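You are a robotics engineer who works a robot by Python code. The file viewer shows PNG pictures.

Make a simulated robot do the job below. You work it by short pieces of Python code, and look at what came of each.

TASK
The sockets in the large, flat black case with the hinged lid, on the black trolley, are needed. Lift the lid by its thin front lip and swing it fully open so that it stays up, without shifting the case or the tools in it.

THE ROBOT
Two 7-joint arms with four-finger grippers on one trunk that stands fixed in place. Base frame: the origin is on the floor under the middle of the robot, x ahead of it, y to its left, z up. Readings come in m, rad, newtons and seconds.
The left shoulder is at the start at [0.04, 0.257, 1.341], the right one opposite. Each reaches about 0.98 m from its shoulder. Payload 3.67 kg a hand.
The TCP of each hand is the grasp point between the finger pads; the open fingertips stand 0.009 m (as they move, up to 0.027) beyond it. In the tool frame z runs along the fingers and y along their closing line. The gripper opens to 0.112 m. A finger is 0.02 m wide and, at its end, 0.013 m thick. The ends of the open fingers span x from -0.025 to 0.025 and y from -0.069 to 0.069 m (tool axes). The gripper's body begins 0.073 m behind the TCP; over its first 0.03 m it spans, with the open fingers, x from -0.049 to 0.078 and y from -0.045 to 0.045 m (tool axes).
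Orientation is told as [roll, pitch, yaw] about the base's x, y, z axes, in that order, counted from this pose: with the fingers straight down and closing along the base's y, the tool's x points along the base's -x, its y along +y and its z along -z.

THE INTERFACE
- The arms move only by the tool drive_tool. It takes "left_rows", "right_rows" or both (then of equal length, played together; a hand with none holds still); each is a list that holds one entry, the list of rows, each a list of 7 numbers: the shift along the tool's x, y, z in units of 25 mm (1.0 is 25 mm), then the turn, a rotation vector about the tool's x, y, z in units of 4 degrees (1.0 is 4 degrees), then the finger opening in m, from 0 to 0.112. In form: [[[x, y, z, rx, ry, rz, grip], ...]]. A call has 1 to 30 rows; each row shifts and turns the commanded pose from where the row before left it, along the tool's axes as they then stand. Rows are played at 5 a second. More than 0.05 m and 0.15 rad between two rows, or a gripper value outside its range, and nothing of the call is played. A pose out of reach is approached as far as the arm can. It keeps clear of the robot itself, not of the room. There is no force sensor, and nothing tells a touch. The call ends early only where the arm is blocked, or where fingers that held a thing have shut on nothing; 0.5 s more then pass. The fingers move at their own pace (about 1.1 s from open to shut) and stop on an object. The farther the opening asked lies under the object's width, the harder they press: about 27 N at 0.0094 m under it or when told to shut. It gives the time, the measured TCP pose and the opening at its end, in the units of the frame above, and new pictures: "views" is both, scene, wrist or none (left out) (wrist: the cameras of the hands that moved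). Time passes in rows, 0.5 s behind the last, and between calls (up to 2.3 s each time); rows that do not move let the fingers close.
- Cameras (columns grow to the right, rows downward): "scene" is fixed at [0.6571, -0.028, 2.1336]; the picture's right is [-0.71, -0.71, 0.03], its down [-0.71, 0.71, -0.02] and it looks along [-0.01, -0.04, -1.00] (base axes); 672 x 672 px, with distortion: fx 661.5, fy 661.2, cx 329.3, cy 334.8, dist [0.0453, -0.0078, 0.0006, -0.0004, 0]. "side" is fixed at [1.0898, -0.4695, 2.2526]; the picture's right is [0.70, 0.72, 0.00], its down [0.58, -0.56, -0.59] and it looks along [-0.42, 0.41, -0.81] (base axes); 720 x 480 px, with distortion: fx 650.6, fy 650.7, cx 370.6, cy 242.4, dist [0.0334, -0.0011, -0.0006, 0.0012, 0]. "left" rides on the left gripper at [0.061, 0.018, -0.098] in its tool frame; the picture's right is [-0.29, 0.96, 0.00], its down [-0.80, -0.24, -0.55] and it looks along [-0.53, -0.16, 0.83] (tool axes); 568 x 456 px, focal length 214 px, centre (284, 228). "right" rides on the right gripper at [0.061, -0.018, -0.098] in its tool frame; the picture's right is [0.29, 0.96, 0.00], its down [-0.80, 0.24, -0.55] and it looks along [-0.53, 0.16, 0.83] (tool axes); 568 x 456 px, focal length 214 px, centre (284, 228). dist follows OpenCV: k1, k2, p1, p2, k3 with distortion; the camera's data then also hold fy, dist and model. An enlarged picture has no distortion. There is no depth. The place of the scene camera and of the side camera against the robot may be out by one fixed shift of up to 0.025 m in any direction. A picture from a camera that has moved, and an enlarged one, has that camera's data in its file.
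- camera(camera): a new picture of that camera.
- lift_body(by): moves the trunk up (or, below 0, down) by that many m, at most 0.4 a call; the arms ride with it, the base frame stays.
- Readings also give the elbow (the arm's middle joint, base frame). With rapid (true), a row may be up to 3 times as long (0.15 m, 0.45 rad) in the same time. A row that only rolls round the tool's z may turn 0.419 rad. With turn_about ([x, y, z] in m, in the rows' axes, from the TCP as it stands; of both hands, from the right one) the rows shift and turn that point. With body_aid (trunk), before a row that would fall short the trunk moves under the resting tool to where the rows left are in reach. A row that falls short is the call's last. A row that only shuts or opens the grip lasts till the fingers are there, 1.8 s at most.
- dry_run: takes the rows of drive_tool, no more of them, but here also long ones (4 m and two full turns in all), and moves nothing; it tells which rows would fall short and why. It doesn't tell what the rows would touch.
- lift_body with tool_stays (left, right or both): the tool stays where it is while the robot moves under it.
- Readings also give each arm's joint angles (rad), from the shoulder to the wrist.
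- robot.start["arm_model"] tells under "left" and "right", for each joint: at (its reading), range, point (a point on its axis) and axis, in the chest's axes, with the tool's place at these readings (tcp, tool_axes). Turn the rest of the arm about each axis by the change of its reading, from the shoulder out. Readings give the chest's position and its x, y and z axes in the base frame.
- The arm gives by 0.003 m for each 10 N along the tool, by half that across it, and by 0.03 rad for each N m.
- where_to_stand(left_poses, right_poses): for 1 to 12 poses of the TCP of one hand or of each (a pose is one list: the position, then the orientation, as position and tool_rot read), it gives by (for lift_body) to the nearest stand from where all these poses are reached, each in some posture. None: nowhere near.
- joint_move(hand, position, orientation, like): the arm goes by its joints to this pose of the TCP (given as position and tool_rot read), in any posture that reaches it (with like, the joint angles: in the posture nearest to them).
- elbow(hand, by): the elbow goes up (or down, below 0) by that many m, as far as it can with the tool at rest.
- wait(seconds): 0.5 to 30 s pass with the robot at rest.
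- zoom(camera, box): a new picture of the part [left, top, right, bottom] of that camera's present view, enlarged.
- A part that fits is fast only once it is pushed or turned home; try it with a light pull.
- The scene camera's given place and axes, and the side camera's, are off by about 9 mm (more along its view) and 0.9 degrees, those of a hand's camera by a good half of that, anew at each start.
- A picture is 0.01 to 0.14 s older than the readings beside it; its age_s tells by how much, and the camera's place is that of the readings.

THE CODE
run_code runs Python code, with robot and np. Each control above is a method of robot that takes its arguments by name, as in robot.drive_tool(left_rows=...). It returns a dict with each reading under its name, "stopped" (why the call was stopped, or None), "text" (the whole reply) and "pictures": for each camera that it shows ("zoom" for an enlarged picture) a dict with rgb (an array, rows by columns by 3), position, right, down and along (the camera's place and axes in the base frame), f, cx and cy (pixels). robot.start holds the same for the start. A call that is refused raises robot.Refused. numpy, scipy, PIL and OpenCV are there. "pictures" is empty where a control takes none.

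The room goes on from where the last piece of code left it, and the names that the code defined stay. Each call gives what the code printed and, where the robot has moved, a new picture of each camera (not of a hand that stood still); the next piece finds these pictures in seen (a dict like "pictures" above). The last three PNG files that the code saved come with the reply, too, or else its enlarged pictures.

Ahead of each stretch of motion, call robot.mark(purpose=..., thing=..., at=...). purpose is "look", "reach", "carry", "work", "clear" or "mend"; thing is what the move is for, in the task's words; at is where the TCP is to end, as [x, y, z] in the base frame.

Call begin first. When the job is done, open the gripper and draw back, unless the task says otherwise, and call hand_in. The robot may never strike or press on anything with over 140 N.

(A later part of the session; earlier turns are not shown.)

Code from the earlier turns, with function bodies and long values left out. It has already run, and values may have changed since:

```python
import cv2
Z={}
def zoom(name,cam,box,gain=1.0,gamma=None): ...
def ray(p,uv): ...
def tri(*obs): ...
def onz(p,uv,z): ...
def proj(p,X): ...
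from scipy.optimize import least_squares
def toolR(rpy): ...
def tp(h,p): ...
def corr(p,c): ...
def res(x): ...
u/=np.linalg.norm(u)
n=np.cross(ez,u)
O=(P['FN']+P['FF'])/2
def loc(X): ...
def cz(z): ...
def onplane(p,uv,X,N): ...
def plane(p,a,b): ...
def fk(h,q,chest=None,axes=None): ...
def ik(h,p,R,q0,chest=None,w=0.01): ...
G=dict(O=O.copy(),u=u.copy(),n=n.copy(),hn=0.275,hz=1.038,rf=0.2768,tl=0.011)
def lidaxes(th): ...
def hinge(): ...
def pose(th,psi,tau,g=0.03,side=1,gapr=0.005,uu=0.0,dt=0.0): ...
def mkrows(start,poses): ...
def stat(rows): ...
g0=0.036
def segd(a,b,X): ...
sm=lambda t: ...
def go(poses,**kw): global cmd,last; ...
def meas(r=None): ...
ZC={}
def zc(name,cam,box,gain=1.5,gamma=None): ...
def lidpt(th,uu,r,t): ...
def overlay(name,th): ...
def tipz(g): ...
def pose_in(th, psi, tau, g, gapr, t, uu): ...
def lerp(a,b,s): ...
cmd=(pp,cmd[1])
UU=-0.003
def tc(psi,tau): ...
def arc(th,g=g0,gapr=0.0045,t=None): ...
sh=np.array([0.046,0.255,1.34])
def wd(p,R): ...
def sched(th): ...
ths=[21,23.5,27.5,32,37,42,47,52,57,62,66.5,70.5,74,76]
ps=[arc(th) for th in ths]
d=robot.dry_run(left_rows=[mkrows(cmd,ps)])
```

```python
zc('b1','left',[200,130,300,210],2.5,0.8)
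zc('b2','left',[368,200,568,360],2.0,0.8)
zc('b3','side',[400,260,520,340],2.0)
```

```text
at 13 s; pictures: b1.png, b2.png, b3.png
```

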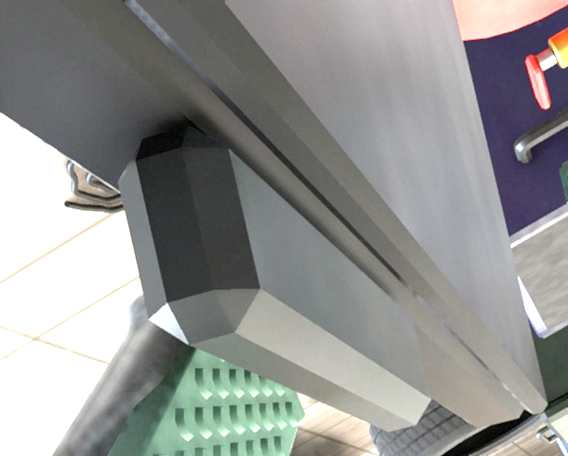

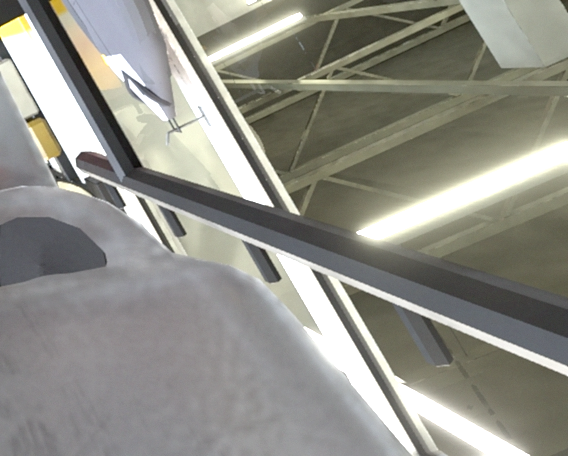

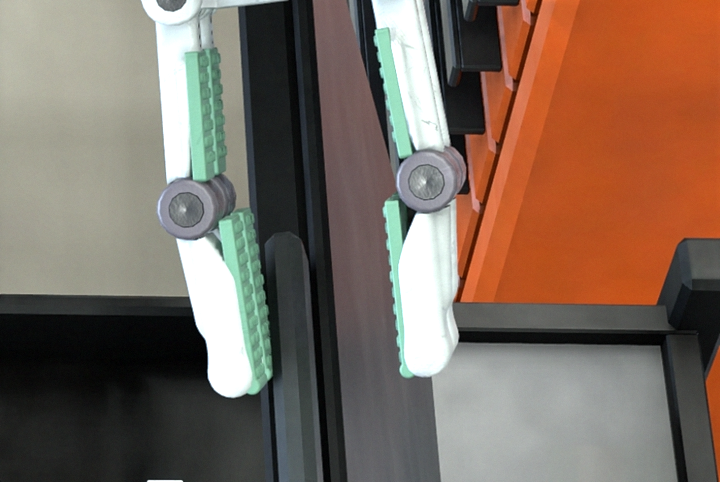

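```python
pp,R=meas()
def fitlip(name,pts,th):
    p=ZC[name]
    def f(x):
        er,et=lidaxes(th+x[4]);c=lidpt(th,x[0],0.2858+x[1],0.011+x[2]);T=x[3];out=[]
        for (a,b,cc,ch),uv in pts:
            out+=list(proj(p,c+G['u']*a+er*b+et*cc*(T/2-ch))-uv)
        return np.r_[out,x[4]/1.0]
    s=least_squares(f,[0,0,0,0.01,0],x_scale=[.001,.001,.001,.001,1]);print('fit',s.x,'rms',np.sqrt(np.mean(s.fun**2)));return s.x
a=0.0367
x=fitlip('b1',[((-a,-.006,1,0),(229,150)),((-a,.006,1,0),(260,289)),((a,.006,1,0),(431,399)),((-a,.009,1,.003),(236,333)),((-a,.009,-1,.003),(189,345)),((a,.009,1,.003),(414,425)),((a,.009,-1,.003),(385,431)),((-a,-.006,-1,0),(119,184)),((-a,.006,-1,0),(149,319))],76)
def lidco(X,th):
    er,et=lidaxes(th);v=X-hinge();return np.array([v@G['u'],v@er,v@et])
print('finger corner',lidco(pp+R@[.025,-.018,tipz(.036)],76))
o2,N2=plane(ZC['b2'],(122,181),(566,363))
for uv in[(459,58),(546,480),(463,40),(558,480)]:
    X=onplane(cz('s4'),uv,o2,N2);print(uv,loc(X))
for uv in[(140,169),(566,297),(566,335),(566,375),(442,364),(271,281)]: print(uv,loc(onplane(ZC['b2'],uv,O+0.385*n,n)))
for a_,b_ in[((442,364),(508,131)),((271,281),(534,241)),((442,364),(485,34)),((271,281),(508,131))]:
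    X,e=tri((ZC['b2'],a_),(cz('s4'),b_));print(loc(X),e)
```

```text
fit [ 0.0059  0.0006 -0.0011  0.0102 -1.1845] rms 1.6377816727299577
finger corner [-0.0031  0.2795  0.0056]
(459, 58) [-0.0558  0.3765  1.5268]
(546, 480) [0.3029 0.3744 1.5227]
(463, 40) [-0.0714  0.3812  1.5325]
(558, 480) [0.3047 0.3798 1.5293]
(140, 169) [0.3521 0.385  1.5149]
(566, 297) [0.0782 0.385  1.5093]
(566, 335) [0.0856 0.385  1.5246]
(566, 375) [0.0939 0.385  1.5418]
(442, 364) [0.1478 0.385  1.5657]
(271, 281) [0.2495 0.385  1.5672]
[0.0741 0.3714 1.5495] [0.034, 0.034]
[0.1555 0.3726 1.5408] [0.0287, 0.0287]
[0.013  0.3571 1.544 ] [0.0664, 0.0664]
[0.0724 0.3597 1.5223] [0.0559, 0.0559]
at 13 s; pictures: none, as the robot has not moved
```

```python
ps=[arc(th,g=g,gapr=0.005) for th,g in[(76.5,0.031),(77.5,0.026),(79,0.021),(81,0.017),(83.5,0.017),(86,0.017),(88.5,0.017),(91,0.017),(92.5,0.017),(93.5,0.017)]]
d=robot.dry_run(left_rows=[mkrows(cmd,ps)]);print(d['text'])
if 'every row' in d['text']:
    robot.mark(purpose='work',thing='case lid, swung open by its front lip',at=[float(v) for v in ps[-1][0]])
    r=go(ps)
    zc('a1','left',[190,110,350,238],2.0,0.8)
    zc('a2','scene',[60,230,220,390],1.5);overlay('a2',93.5)
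    zc('a3','scene',[70,100,420,450],1.5);overlay('a3',93.5)
```

```text
every row is in reach
10 max step 0.013515489547076888 0.03830772039114317
time_s: 15.6
left_position: [0.8576, 0.0432, 1.3545]
left_tool_rot: [-0.016, -0.992, -0.692]
left_finger_gap: 0.0171
left_joint angles: [1.587, 0.367, -1.197, 0.998, 1.487, -0.908, -0.124]
left_elbow: [0.3767, 0.3545, 1.3587]
right_position: [0.393, -0.1754, 1.4952]
right_tool_rot: [-0.001, 0.001, 0.0]
right_finger_gap: 0.1121
right_joint angles: [2.346, 0.817, -1.504, 1.806, -0.855, 2.012, -1.967]
right_elbow: [0.23, -0.491, 1.5297]
left joints allow a turn about the tool's z of: [2.793, -3.142]
trunk travel left (down, up): [-0.461, 0.052]
chest position: [0.0065, -0.0016, 1.3403]
chest axes: [[1.0, 0.0, -0.005], [0.0, 1.0, 0.0005], [0.005, -0.0005, 1.0]]
stopped None
err [-0.0003 -0.0004  0.0002] [ 0.0006 -0.0006 -0.0003]
at 16 s; pictures: scene, left, side, a1.png, a2.png, a3.png
```

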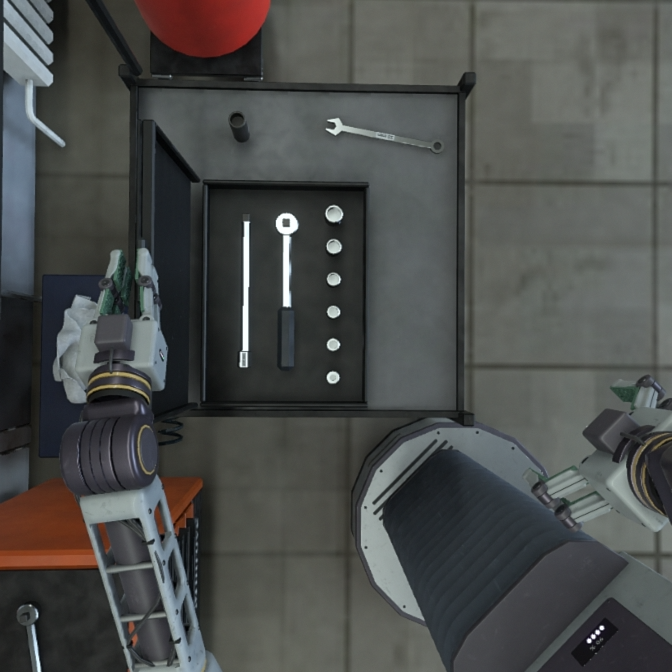

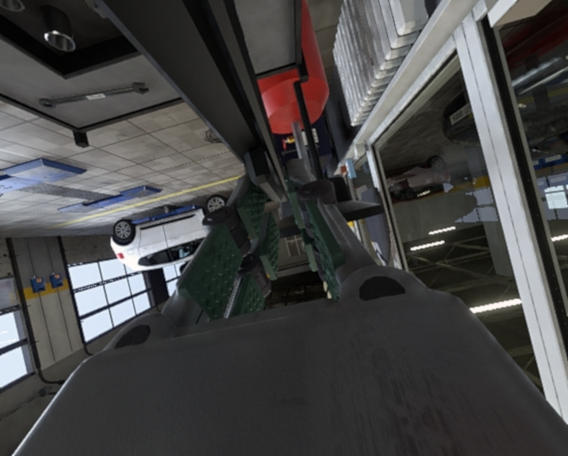

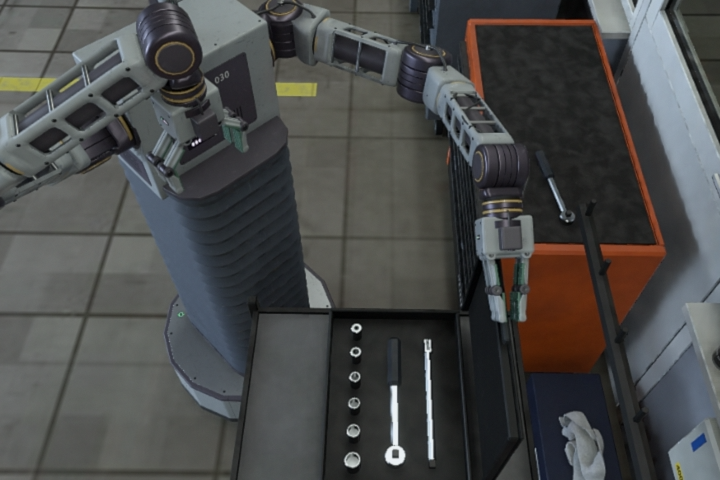

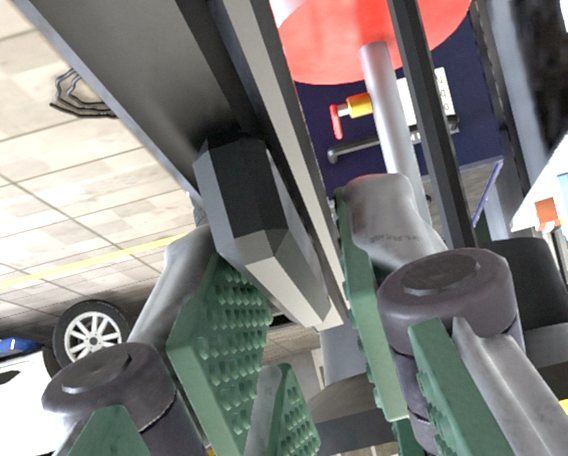

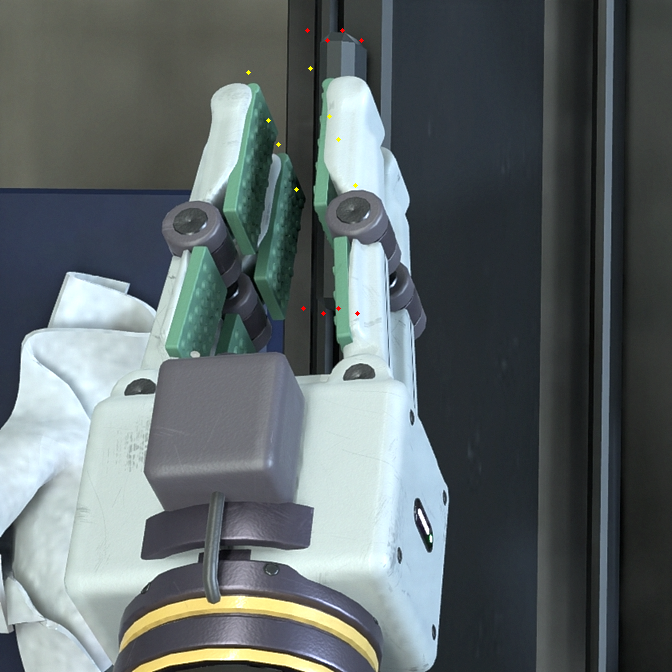

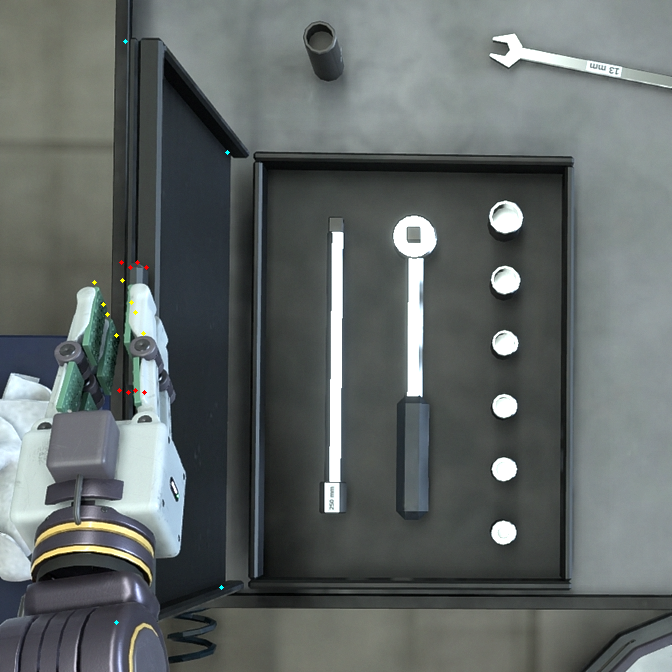

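```python
zc('c1','scene',[110,110,450,450],1.5)
zc('c2','left',[220,135,320,215],2.5,0.8)
zc('c3','scene',[120,100,232,212],2.5,0.9)
```

```text
at 16 s; pictures: c1.png, c2.png, c3.png
```

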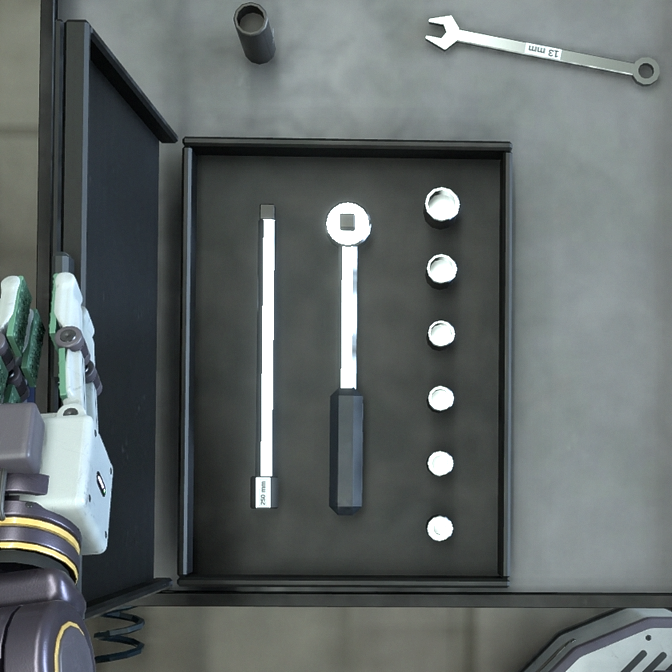

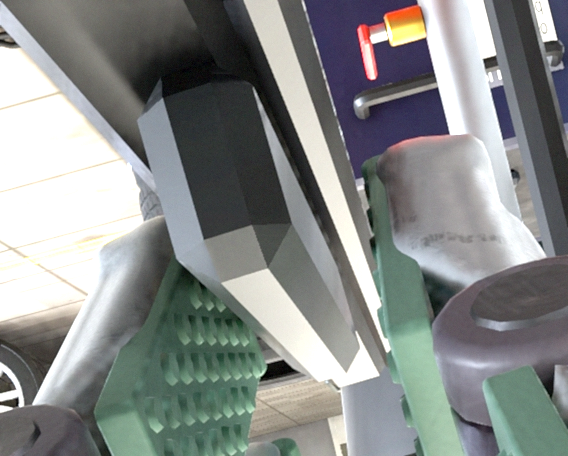

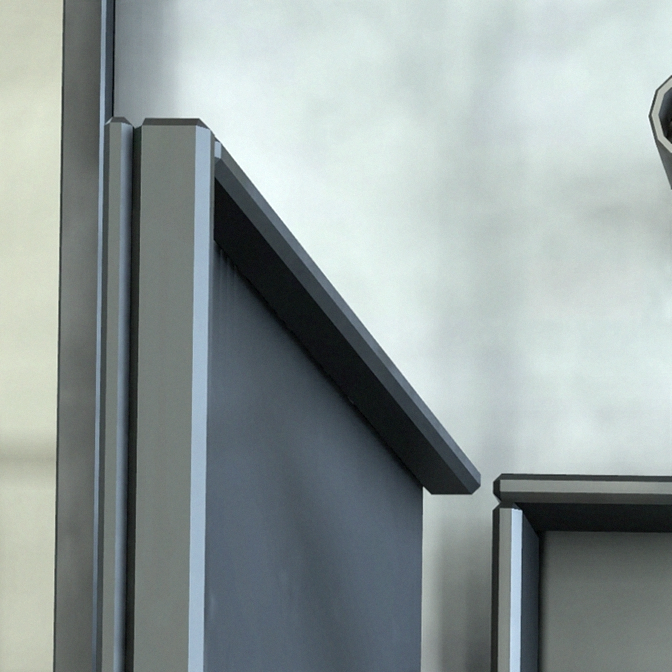

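```python
zc('c4','side',[440,400,560,480],2.5,0.9)
zc('c5','side',[440,270,560,350],2.5,0.9)
zc('c6','scene',[290,150,402,262],2.0)
```

```text
at 16 s; pictures: c4.png, c5.png, c6.png
```

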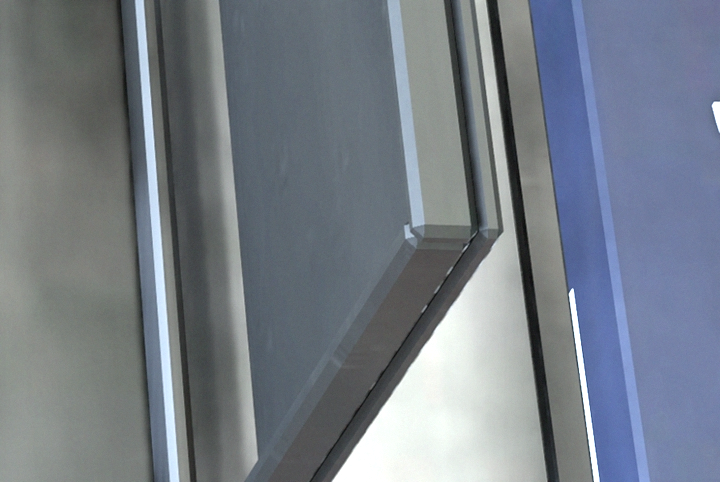

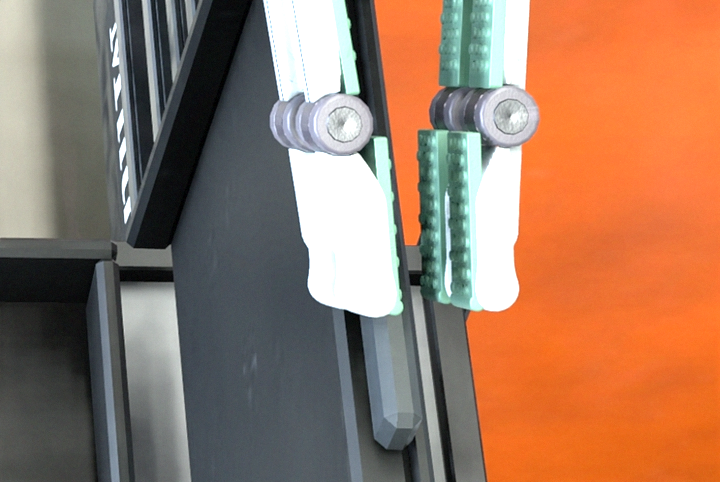

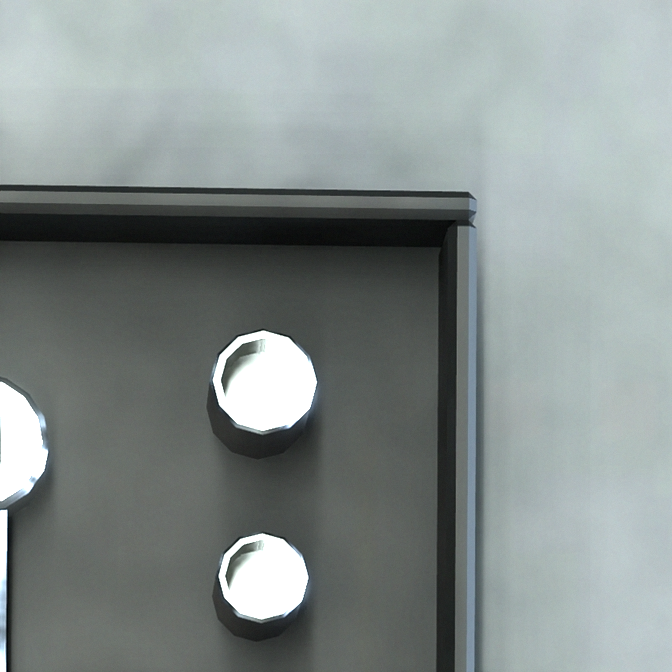

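```python
X,e=tri((ZC['c3'],(196,126)),(ZC['c4'],(425,225)));print('rim corner',loc(X),e)
Xa=onplane(ZC['c3'],(218,139),O+0.188*u,u);Xb=onplane(ZC['c3'],(480,475),O+0.188*u,u);print(loc(Xa),loc(Xb),'angle',np.degrees(np.arctan2((Xa-Xb)[2],-(Xa-Xb)@n)))
REF={'c6':Z['c6']['rgb'].copy()}
REF['side']=robot.zoom(camera='side',box=[300,400,420,480])['pictures']['zoom']['rgb'].copy()
def shift(a,b,box):
    a=cv2.cvtColor(a,cv2.COLOR_RGB2GRAY).astype(np.float32);b=cv2.cvtColor(b,cv2.COLOR_RGB2GRAY).astype(np.float32)
    x0,y0,x1,y1=box;m=cv2.matchTemplate(b,a[y0:y1,x0:x1],cv2.TM_CCOEFF_NORMED);_,v,_,(i,j)=cv2.minMaxLoc(m)
    sub=lambda l,c,r:0.5*(l-r)/(l-2*c+r)
    return round(float(i-x0+sub(*m[j,i-1:i+2])),2),round(float(j-y0+sub(*m[j-1:j+2,i])),2),round(v,3)
def check():
    a=robot.zoom(camera='scene',box=[290,150,402,262])['pictures']['zoom']['rgb'];b=robot.zoom(camera='side',box=[300,400,420,480])['pictures']['zoom']['rgb']
    s=[shift(REF['c6'],a,(380,160,520,300)),shift(REF['c6'],a,(190,310,340,470)),shift(REF['side'],b,(140,130,400,440))];print('case shift px',s);return s
def step(t0,t1,g=0.017,gapr=0.005):
    ps=[arc(t0+(t1-t0)*s,g=g,gapr=gapr) for s in(0.2,0.5,0.8,1)]
    d=robot.dry_run(left_rows=[mkrows(cmd,ps)]);print(d['text'])
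    if 'every row' not in d['text']: return
    robot.mark(purpose='work',thing='case lid, swung open by its front lip',at=[float(v) for v in ps[-1][0]])
    go(ps);check()
    zc('c2','left',[220,135,320,215],2.5,0.8)
    zc('c3','scene',[80,80,232,232],2.5,0.9)
    zc('c5','side',[470,275,590,355],2.0,0.9)
step(93.5,97.5)
```

```text
rim corner [0.1859 0.2922 1.3159] [0.0007, 0.0007]
[0.188  0.2902 1.302 ] [0.188  0.2791 1.0341] angle 92.36900879254559
every row is in reach
4 max step 0.006427623345673481 0.017824331747386197
time_s: 16.8
left_position: [0.8716, 0.0582, 1.3523]
left_tool_rot: [-0.115, -0.98, -0.586]
left_finger_gap: 0.0171
left_joint angles: [1.585, 0.339, -1.169, 0.902, 1.527, -0.927, -0.161]
left_elbow: [0.3837, 0.3455, 1.3608]
right_position: [0.393, -0.1755, 1.4952]
right_tool_rot: [-0.001, 0.001, 0.0]
right_finger_gap: 0.1121
right_joint angles: [2.346, 0.817, -1.504, 1.806, -0.855, 2.012, -1.967]
right_elbow: [0.23, -0.491, 1.5297]
left joints allow a turn about the tool's z of: [2.793, -3.142]
trunk travel left (down, up): [-0.461, 0.052]
chest position: [0.0065, -0.0017, 1.3403]
chest axes: [[1.0, 0.0, -0.0049], [0.0, 1.0, 0.0006], [0.0049, -0.0006, 1.0]]
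stopped None
err [-0.0013 -0.0005  0.0008] [ 0.001   0.0015 -0.0003]
case shift px [(-0.0, -0.0, 0.999), (-0.01, -0.01, 1.0), (0.01, 0.01, 1.0)]
at 17 s; pictures: scene, left, side, c2.png, c3.png, c5.png
```

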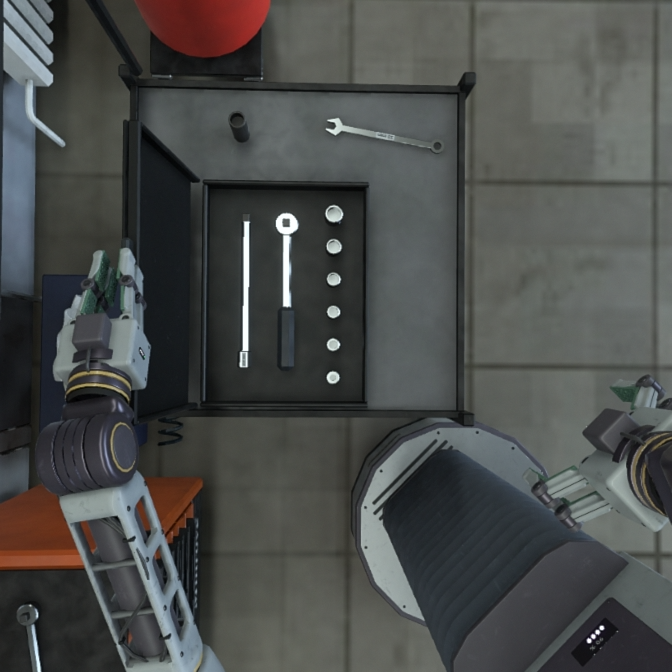

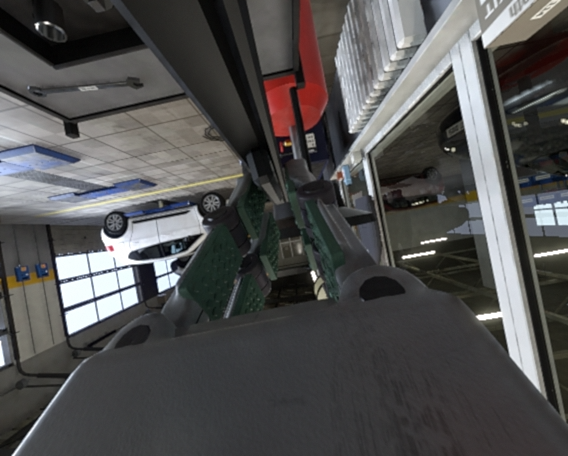

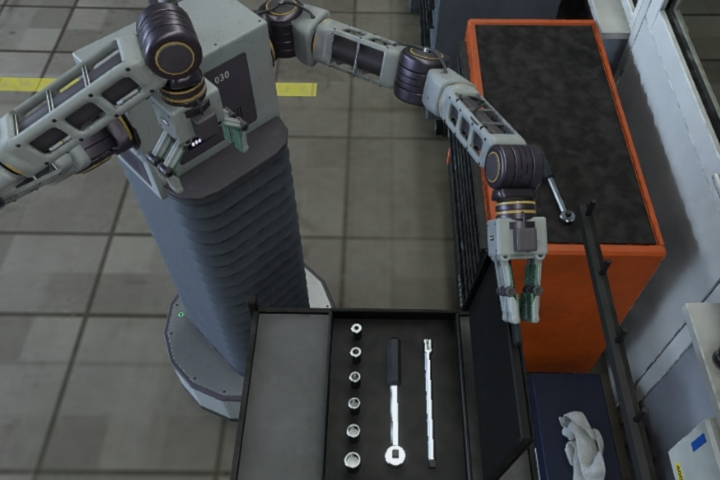

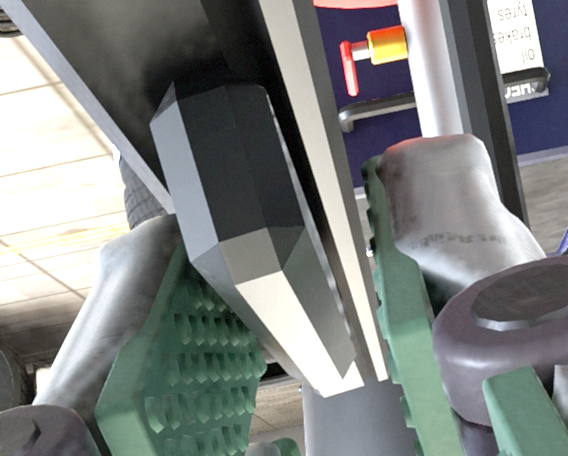

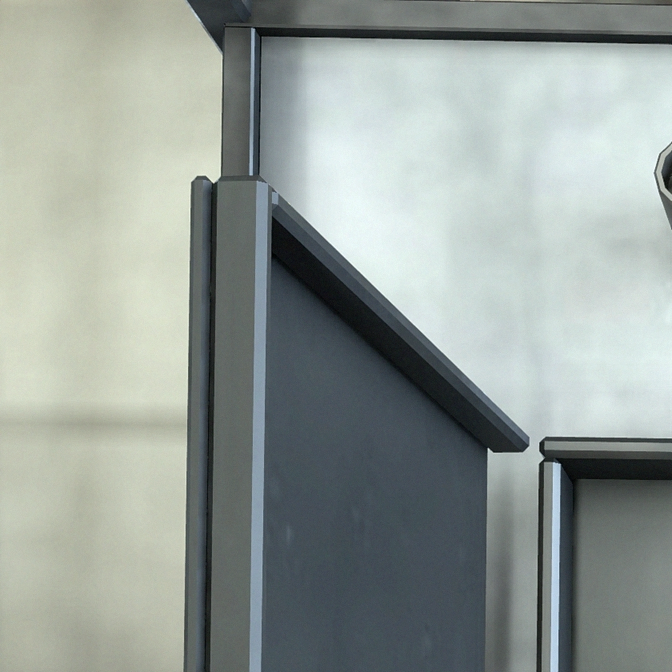

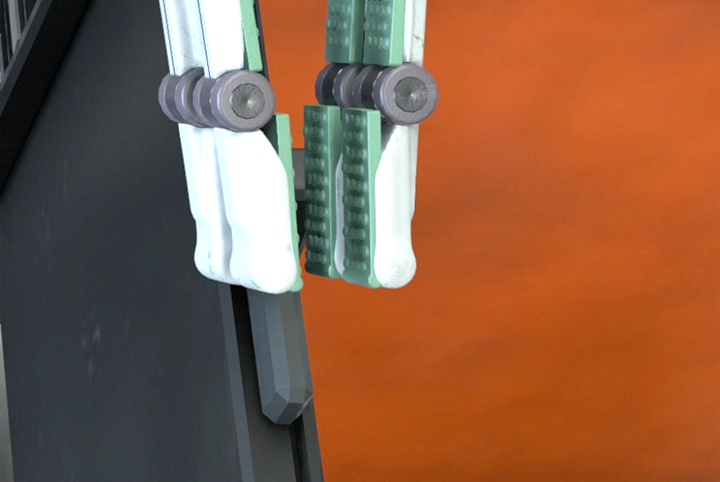

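```python
def lidang(name,a,b):
    Xa=onplane(ZC[name],a,O+0.188*u,u);Xb=onplane(ZC[name],b,O+0.188*u,u);print(loc(Xa),loc(Xb),'angle',np.degrees(np.arctan2((Xa-Xb)[2],-(Xa-Xb)@n)))
lidang('c3',(275,189),(528,438))
step(97.5,101.7,gapr=0.006)
```

```text
[0.188  0.3074 1.3018] [0.188  0.2797 1.0334] angle 95.88551662614522
every row is in reach
4 max step 0.006770969660028838 0.01871554288687083
time_s: 18.6
left_position: [0.8866, 0.0734, 1.3499]
left_tool_rot: [-0.193, -0.967, -0.49]
left_finger_gap: 0.0171
left_joint angles: [1.588, 0.311, -1.145, 0.808, 1.55, -0.941, -0.187]
left_elbow: [0.3843, 0.3372, 1.3584]
right_position: [0.3932, -0.1753, 1.4952]
right_tool_rot: [-0.001, 0.001, 0.0]
right_finger_gap: 0.1121
right_joint angles: [2.346, 0.817, -1.504, 1.808, -0.853, 2.012, -1.965]
right_elbow: [0.23, -0.491, 1.5297]
left joints allow a turn about the tool's z of: [2.793, -3.142]
trunk travel left (down, up): [-0.461, 0.052]
chest position: [0.0069, -0.0016, 1.3403]
chest axes: [[1.0, 0.0, -0.0052], [0.0, 1.0, 0.0005], [0.0052, -0.0005, 1.0]]
stopped None
err [-0.0016 -0.001   0.0018] [ 0.0019 -0.0049 -0.0029]
case shift px [(-0.01, -0.0, 0.999), (-0.02, -0.01, 1.0), (0.01, 0.01, 1.0)]
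at 19 s; pictures: scene, left, side, c2.png, c3.png, c5.png
```

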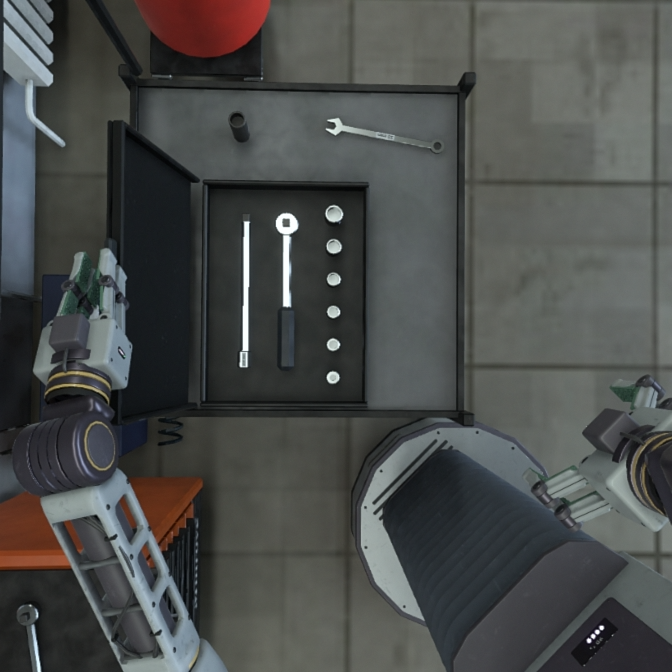

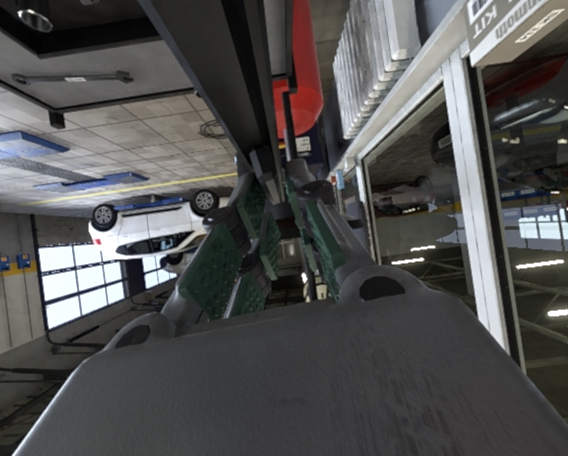

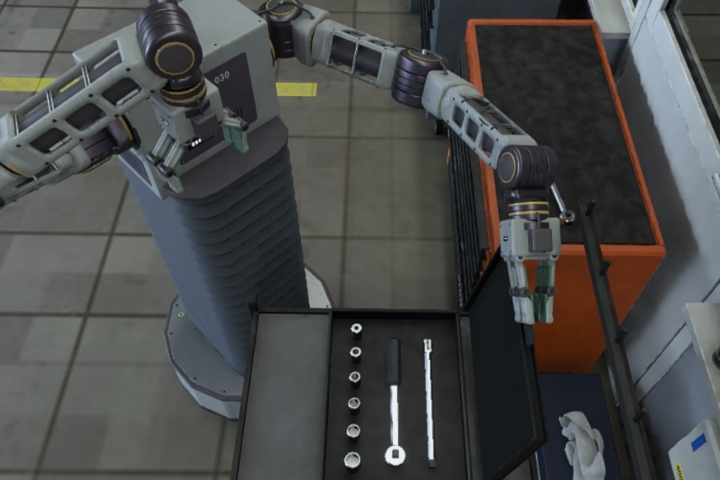

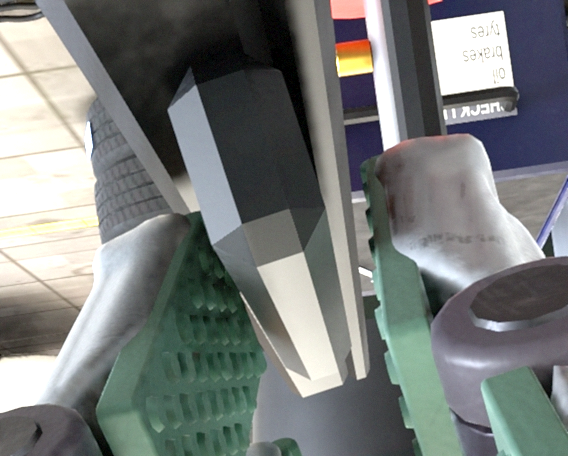

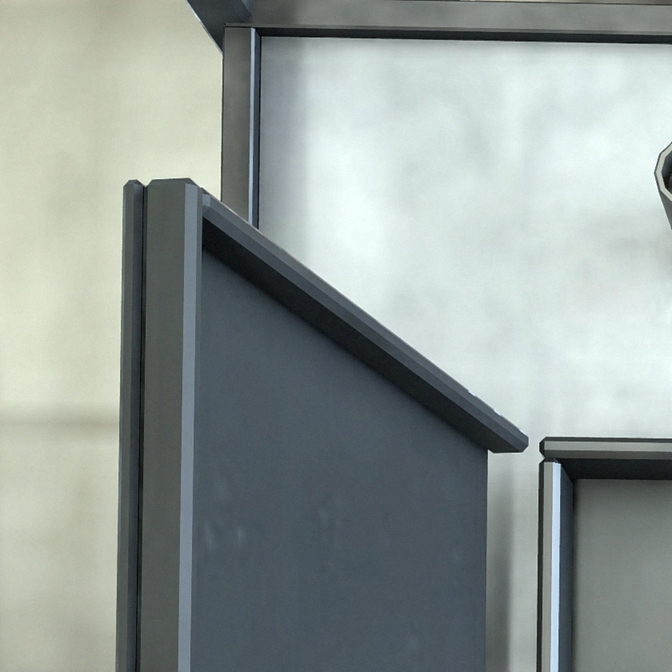

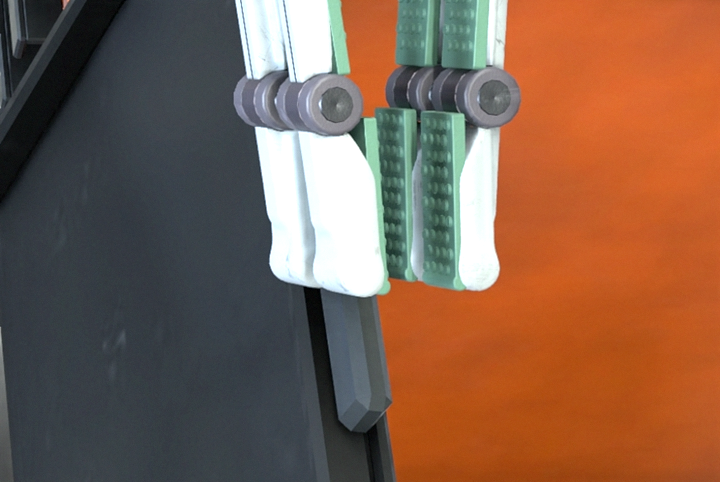

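```python
lidang('c3',(206,193),(527,438))
a=0.0367
def rel(x,th):
    pp,R=meas();g=last['left_finger_gap'];er,et=lidaxes(th+x[4]);c=lidpt(th,x[0],0.2858+x[1],0.011+x[2])
    for nm,q in[('inner tip',[.025,-g/2,tipz(g)]),('outer tip',[.025,g/2,tipz(g)]),('outer -18mm',[.025,g/2,tipz(g)-.018])]:
        v=pp+R@q-c;print(nm,np.array([v@u,v@er,v@et]),proj(ZC['c2'],pp+R@q))
x=fitlip('c2',[((-a,-.006,1,0),(279,69)),((-a,.006,1,0),(324,207)),((-a,.009,1,.003),(302,255)),((-a,.009,-1,.003),(258,267)),((a,.009,1,.003),(338,372)),((a,.009,-1,.003),(310,380)),((-a,-.006,-1,0),(168,111)),((-a,.006,-1,0),(212,247))],101)
rel(x,101)
```

```text
[0.188  0.3279 1.2975] [0.188  0.2801 1.0334] angle 100.25556888871637
fit [ 0.0054  0.0038  0.0021  0.0099 -0.5364] rms 1.6405717974282183
inner tip [-0.0088 -0.0055 -0.0057] [210.1898 207.3656]
outer tip [-0.0111 -0.0043  0.0112] [364.1677 160.8273]
outer -18mm [-0.026   0.0054  0.0085] [365.1671 220.6262]
at 19 s; pictures: none, as the robot has not moved
```

```python
step(101.7,105.9,gapr=0.006)
```

```text
every row is in reach
4 max step 0.00652717246041425 0.01976281461593675
time_s: 20.0
left_position: [0.9032, 0.0887, 1.3428]
left_tool_rot: [-0.246, -0.936, -0.381]
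left_finger_gap: 0.0171
left_joint angles: [1.604, 0.267, -1.141, 0.695, 1.545, -0.953, -0.176]
left_elbow: [0.3852, 0.3205, 1.3669]
right_position: [0.3932, -0.1753, 1.4952]
right_tool_rot: [-0.001, 0.001, 0.0]
right_finger_gap: 0.1121
right_joint angles: [2.346, 0.817, -1.504, 1.808, -0.853, 2.012, -1.965]
right_elbow: [0.23, -0.491, 1.5297]
left joints allow a turn about the tool's z of: [2.793, -3.142]
trunk travel left (down, up): [-0.461, 0.052]
chest position: [0.0069, -0.0016, 1.3403]
chest axes: [[1.0, 0.0001, -0.0052], [-0.0001, 1.0, 0.0005], [0.0052, -0.0005, 1.0]]
stopped None
err [ 0.0005 -0.0004  0.0003] [0.0016 0.0019 0.0049]
case shift px [(-0.02, -0.0, 0.999), (-0.02, -0.01, 1.0), (0.01, 0.01, 1.0)]
at 20 s; pictures: scene, left, side, c2.png, c3.png, c5.png
```

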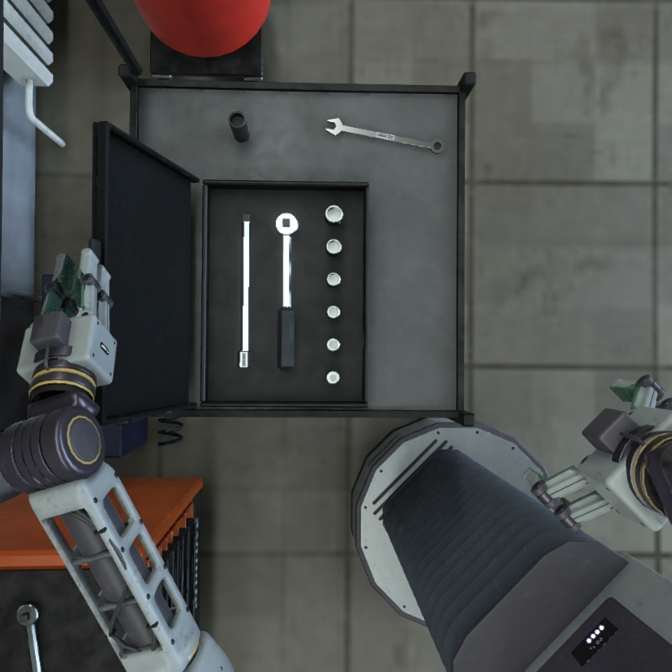

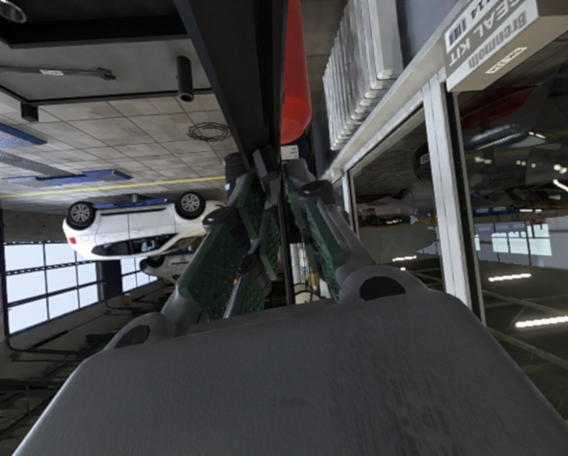

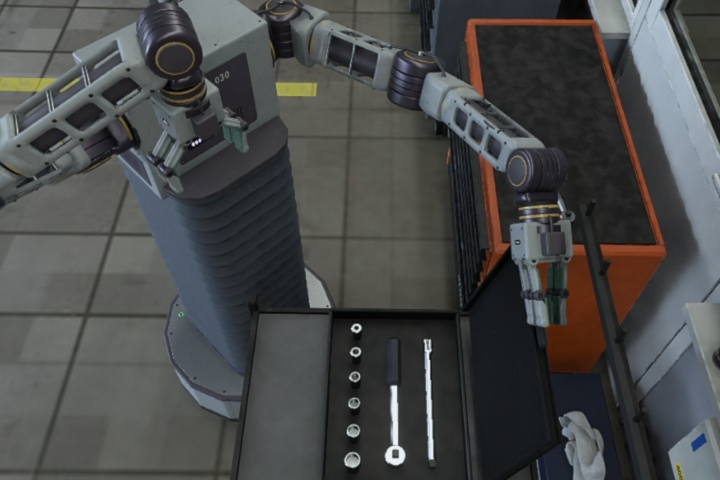

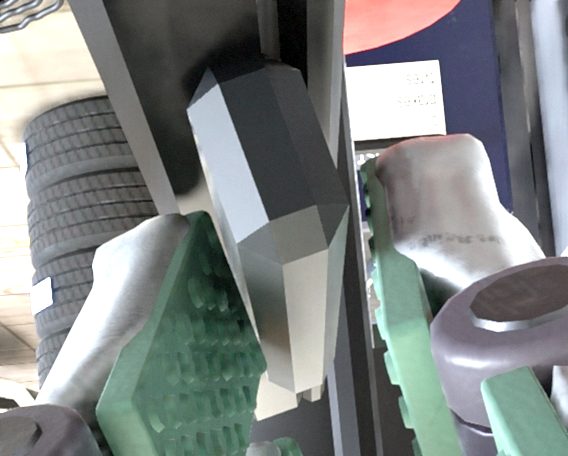

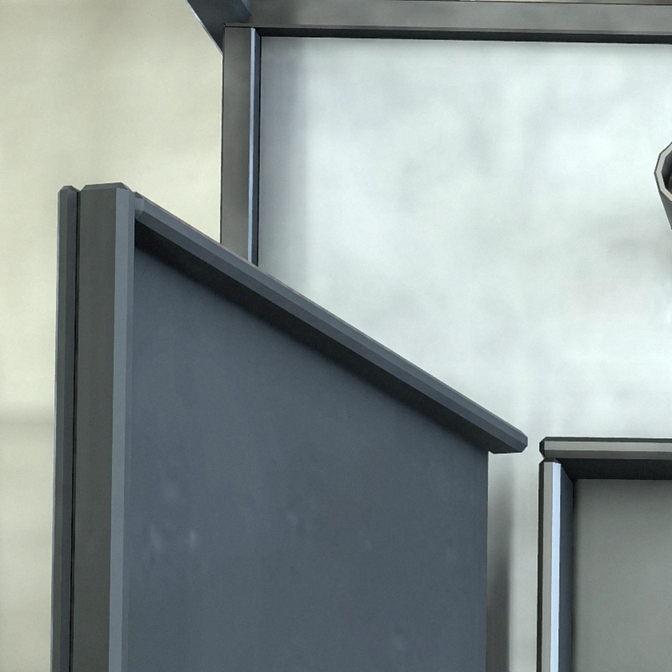

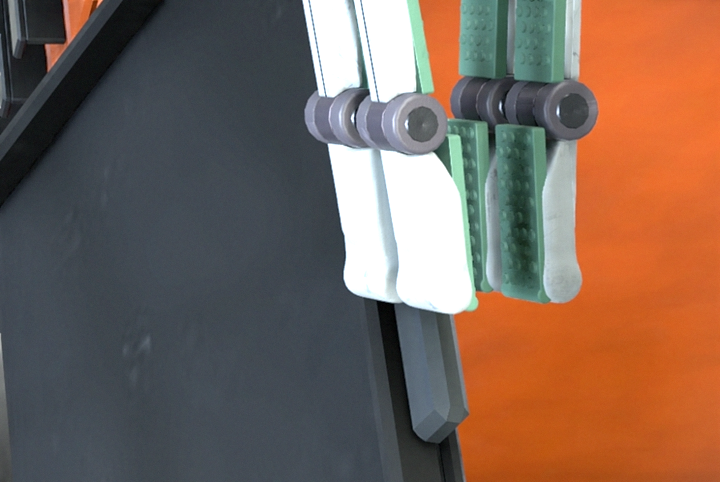

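```python
lidang('c3',(138,198),(526,438))
x=fitlip('c2',[((-a,-.006,1,0),(299,69)),((-a,.006,1,0),(347,206)),((-a,.009,1,.003),(327,250)),((-a,.009,-1,.003),(283,264)),((a,.009,1,.003),(323,384)),((a,.009,-1,.003),(295,393)),((-a,-.006,-1,0),(188,110)),((-a,.006,-1,0),(237,245))],105)
rel(x,105)
for seq in ([108,110,112,114,116,118,120],):
    ps=[arc(th,g=0.022,gapr=0.006) for th in seq]
    print([round(wd(p_,R_),3) for p_,R_,_ in ps]);print(robot.dry_run(left_rows=[mkrows(cmd,ps)])['text'])
for th in(115,120,125,130):
    print(th,[((psi,ta),round(float(wd(*pose_in(th,psi,ta,0.03,0.006,0.006,-0.003)[:2])),3)) for psi,ta in[(33,-30),(25,-30),(25,-35),(18,-35),(10,-40)]])
```

```text
[0.188  0.3485 1.2922] [0.188  0.2805 1.0333] angle 104.72471249542694
fit [ 0.0042  0.0041  0.0032  0.0099 -0.5888] rms 1.0844077897419835
inner tip [-0.0065 -0.0069 -0.0039] [223.5623 203.1791]
outer tip [-0.0099 -0.0051  0.0128] [375.5402 156.9318]
outer -18mm [-0.0246  0.0045  0.0088] [378.1746 215.0486]
[np.float64(0.734), np.float64(0.737), np.float64(0.74), np.float64(0.744), np.float64(0.751), np.float64(0.76), np.float64(0.769)]
left hand would fall short: row 6, 7 (row 6: the arm is stretched; short by 0.01 m and 0.035 rad; no clear posture reaches the last pose from here; with body_aid the robot looks for a place from which the rows are in reach)
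115 [((33, -30), 0.747), ((25, -30), 0.723), ((25, -35), 0.719), ((18, -35), 0.701), ((10, -40), 0.682)]
120 [((33, -30), 0.77), ((25, -30), 0.745), ((25, -35), 0.741), ((18, -35), 0.722), ((10, -40), 0.701)]
125 [((33, -30), 0.793), ((25, -30), 0.767), ((25, -35), 0.763), ((18, -35), 0.743), ((10, -40), 0.721)]
130 [((33, -30), 0.816), ((25, -30), 0.79), ((25, -35), 0.785), ((18, -35), 0.764), ((10, -40), 0.741)]
at 20 s; pictures: scene, side
```

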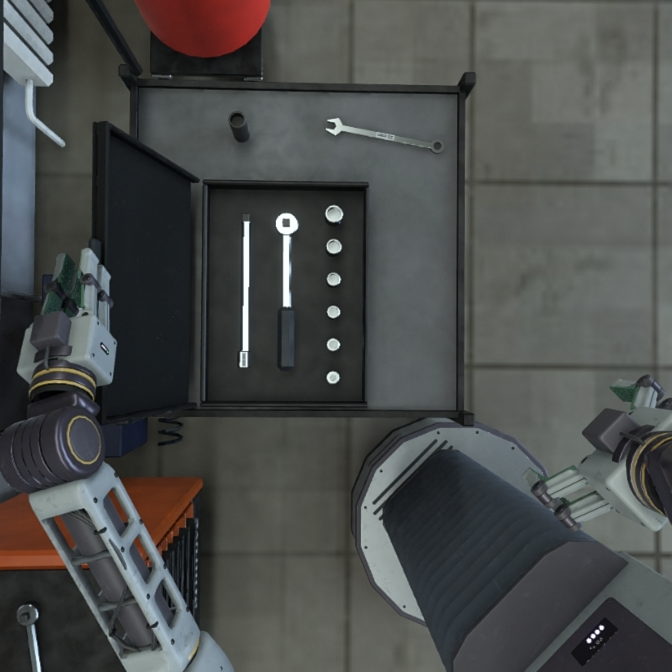

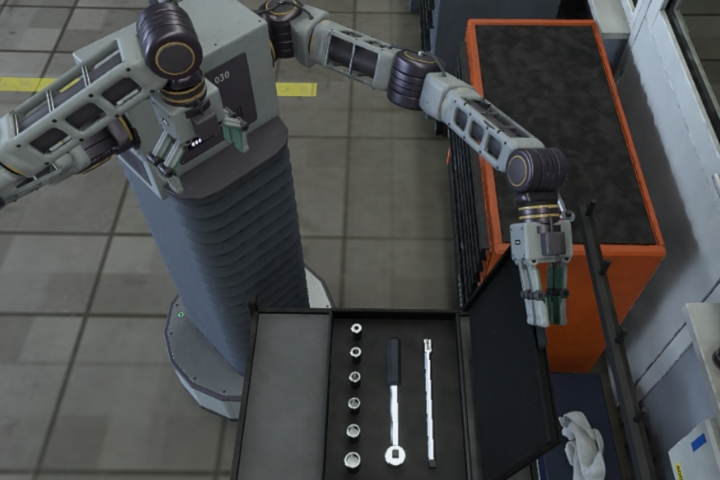

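```python
def sched(th):
    return np.interp(th,[0,20,80,90,108,120],[46,44.22,34,33,33,24]),np.interp(th,[0,20,60,80,90,100,105,110,115,120],[20,14.67,4,-1,-4,-8,-12,-20,-28,-34])
def lid_auto():
    # edge of the lid's top against the floor, in the top camera
    p=robot.zoom(camera='side',box=[500,390,635,480])['pictures']['zoom'];return p
def small(t0,t1,g):
    ps=[arc(t0+(t1-t0)*s,g=g,gapr=0.0065) for s in(0.5,1)]
    d=robot.dry_run(left_rows=[mkrows(cmd,ps)])
    if 'every row' not in d['text']: print(d['text']);return None
    robot.mark(purpose='work',thing='case lid, eased to its stop by its front lip',at=[float(v) for v in ps[-1][0]])
    go(ps);return check()
TH=105.9
for t1 in(107.7,109.6):
    s=small(TH,t1,0.024)
    if s is None: break
    TH=t1
    if max(abs(v) for q_ in s for v in q_[:2])>0.15: break
print(TH)
zc('c2','left',[220,135,320,215],2.5,0.8)
zc('c3','scene',[50,70,232,252],2.5,0.9)
zc('c5','side',[490,280,610,360],2.0,0.9)
```

```text
2 max step 0.00783089115878212 0.021174416428145226
time_s: 21.4
left_position: [0.9113, 0.0991, 1.3399]
left_tool_rot: [-0.239, -0.925, -0.347]
left_finger_gap: 0.0238
left_joint angles: [1.614, 0.248, -1.148, 0.648, 1.525, -0.951, -0.161]
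left_elbow: [0.3835, 0.3143, 1.3707]
right_position: [0.393, -0.1754, 1.4952]
right_tool_rot: [-0.001, 0.001, 0.0]
right_finger_gap: 0.1121
right_joint angles: [2.346, 0.819, -1.504, 1.808, -0.853, 2.012, -1.965]
right_elbow: [0.23, -0.491, 1.5297]
left joints allow a turn about the tool's z of: [2.793, -3.142]
trunk travel left (down, up): [-0.461, 0.052]
chest position: [0.0069, -0.0016, 1.3403]
chest axes: [[1.0, 0.0, -0.0052], [0.0, 1.0, 0.0005], [0.0052, -0.0005, 1.0]]
stopped None
err [0.0008 0.0012 0.0003] [ 0.0037 -0.0007  0.0041]
case shift px [(-0.03, -0.01, 0.999), (-0.02, -0.01, 1.0), (0.02, 0.01, 1.0)]
2 max step 0.00457617821836049 0.025789487348285182
time_s: 22.3
left_position: [0.9151, 0.1041, 1.3354]
left_tool_rot: [-0.256, -0.929, -0.292]
left_finger_gap: 0.0248
left_joint angles: [1.607, 0.258, -1.159, 0.66, 1.499, -0.925, -0.106]
left_elbow: [0.3877, 0.3187, 1.3663]
right_position: [0.3927, -0.1759, 1.4953]
right_tool_rot: [0.001, 0.001, 0.0]
right_finger_gap: 0.1121
right_joint angles: [2.346, 0.817, -1.504, 1.806, -0.855, 2.012, -1.967]
right_elbow: [0.23, -0.491, 1.5297]
left joints allow a turn about the tool's z of: [2.793, -3.142]
trunk travel left (down, up): [-0.461, 0.052]
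chest position: [0.0062, -0.002, 1.3403]
chest axes: [[1.0, -0.0001, -0.0047], [0.0001, 1.0, 0.0008], [0.0047, -0.0008, 1.0]]
stopped None
err [-0.0008 -0.0004 -0.0009] [ 0.     -0.0007 -0.0036]
case shift px [(-0.04, -0.0, 0.999), (-0.04, -0.01, 1.0), (0.03, 0.0, 1.0)]
109.6
at 22 s; pictures: scene, left, side, c2.png, c3.png, c5.png
```

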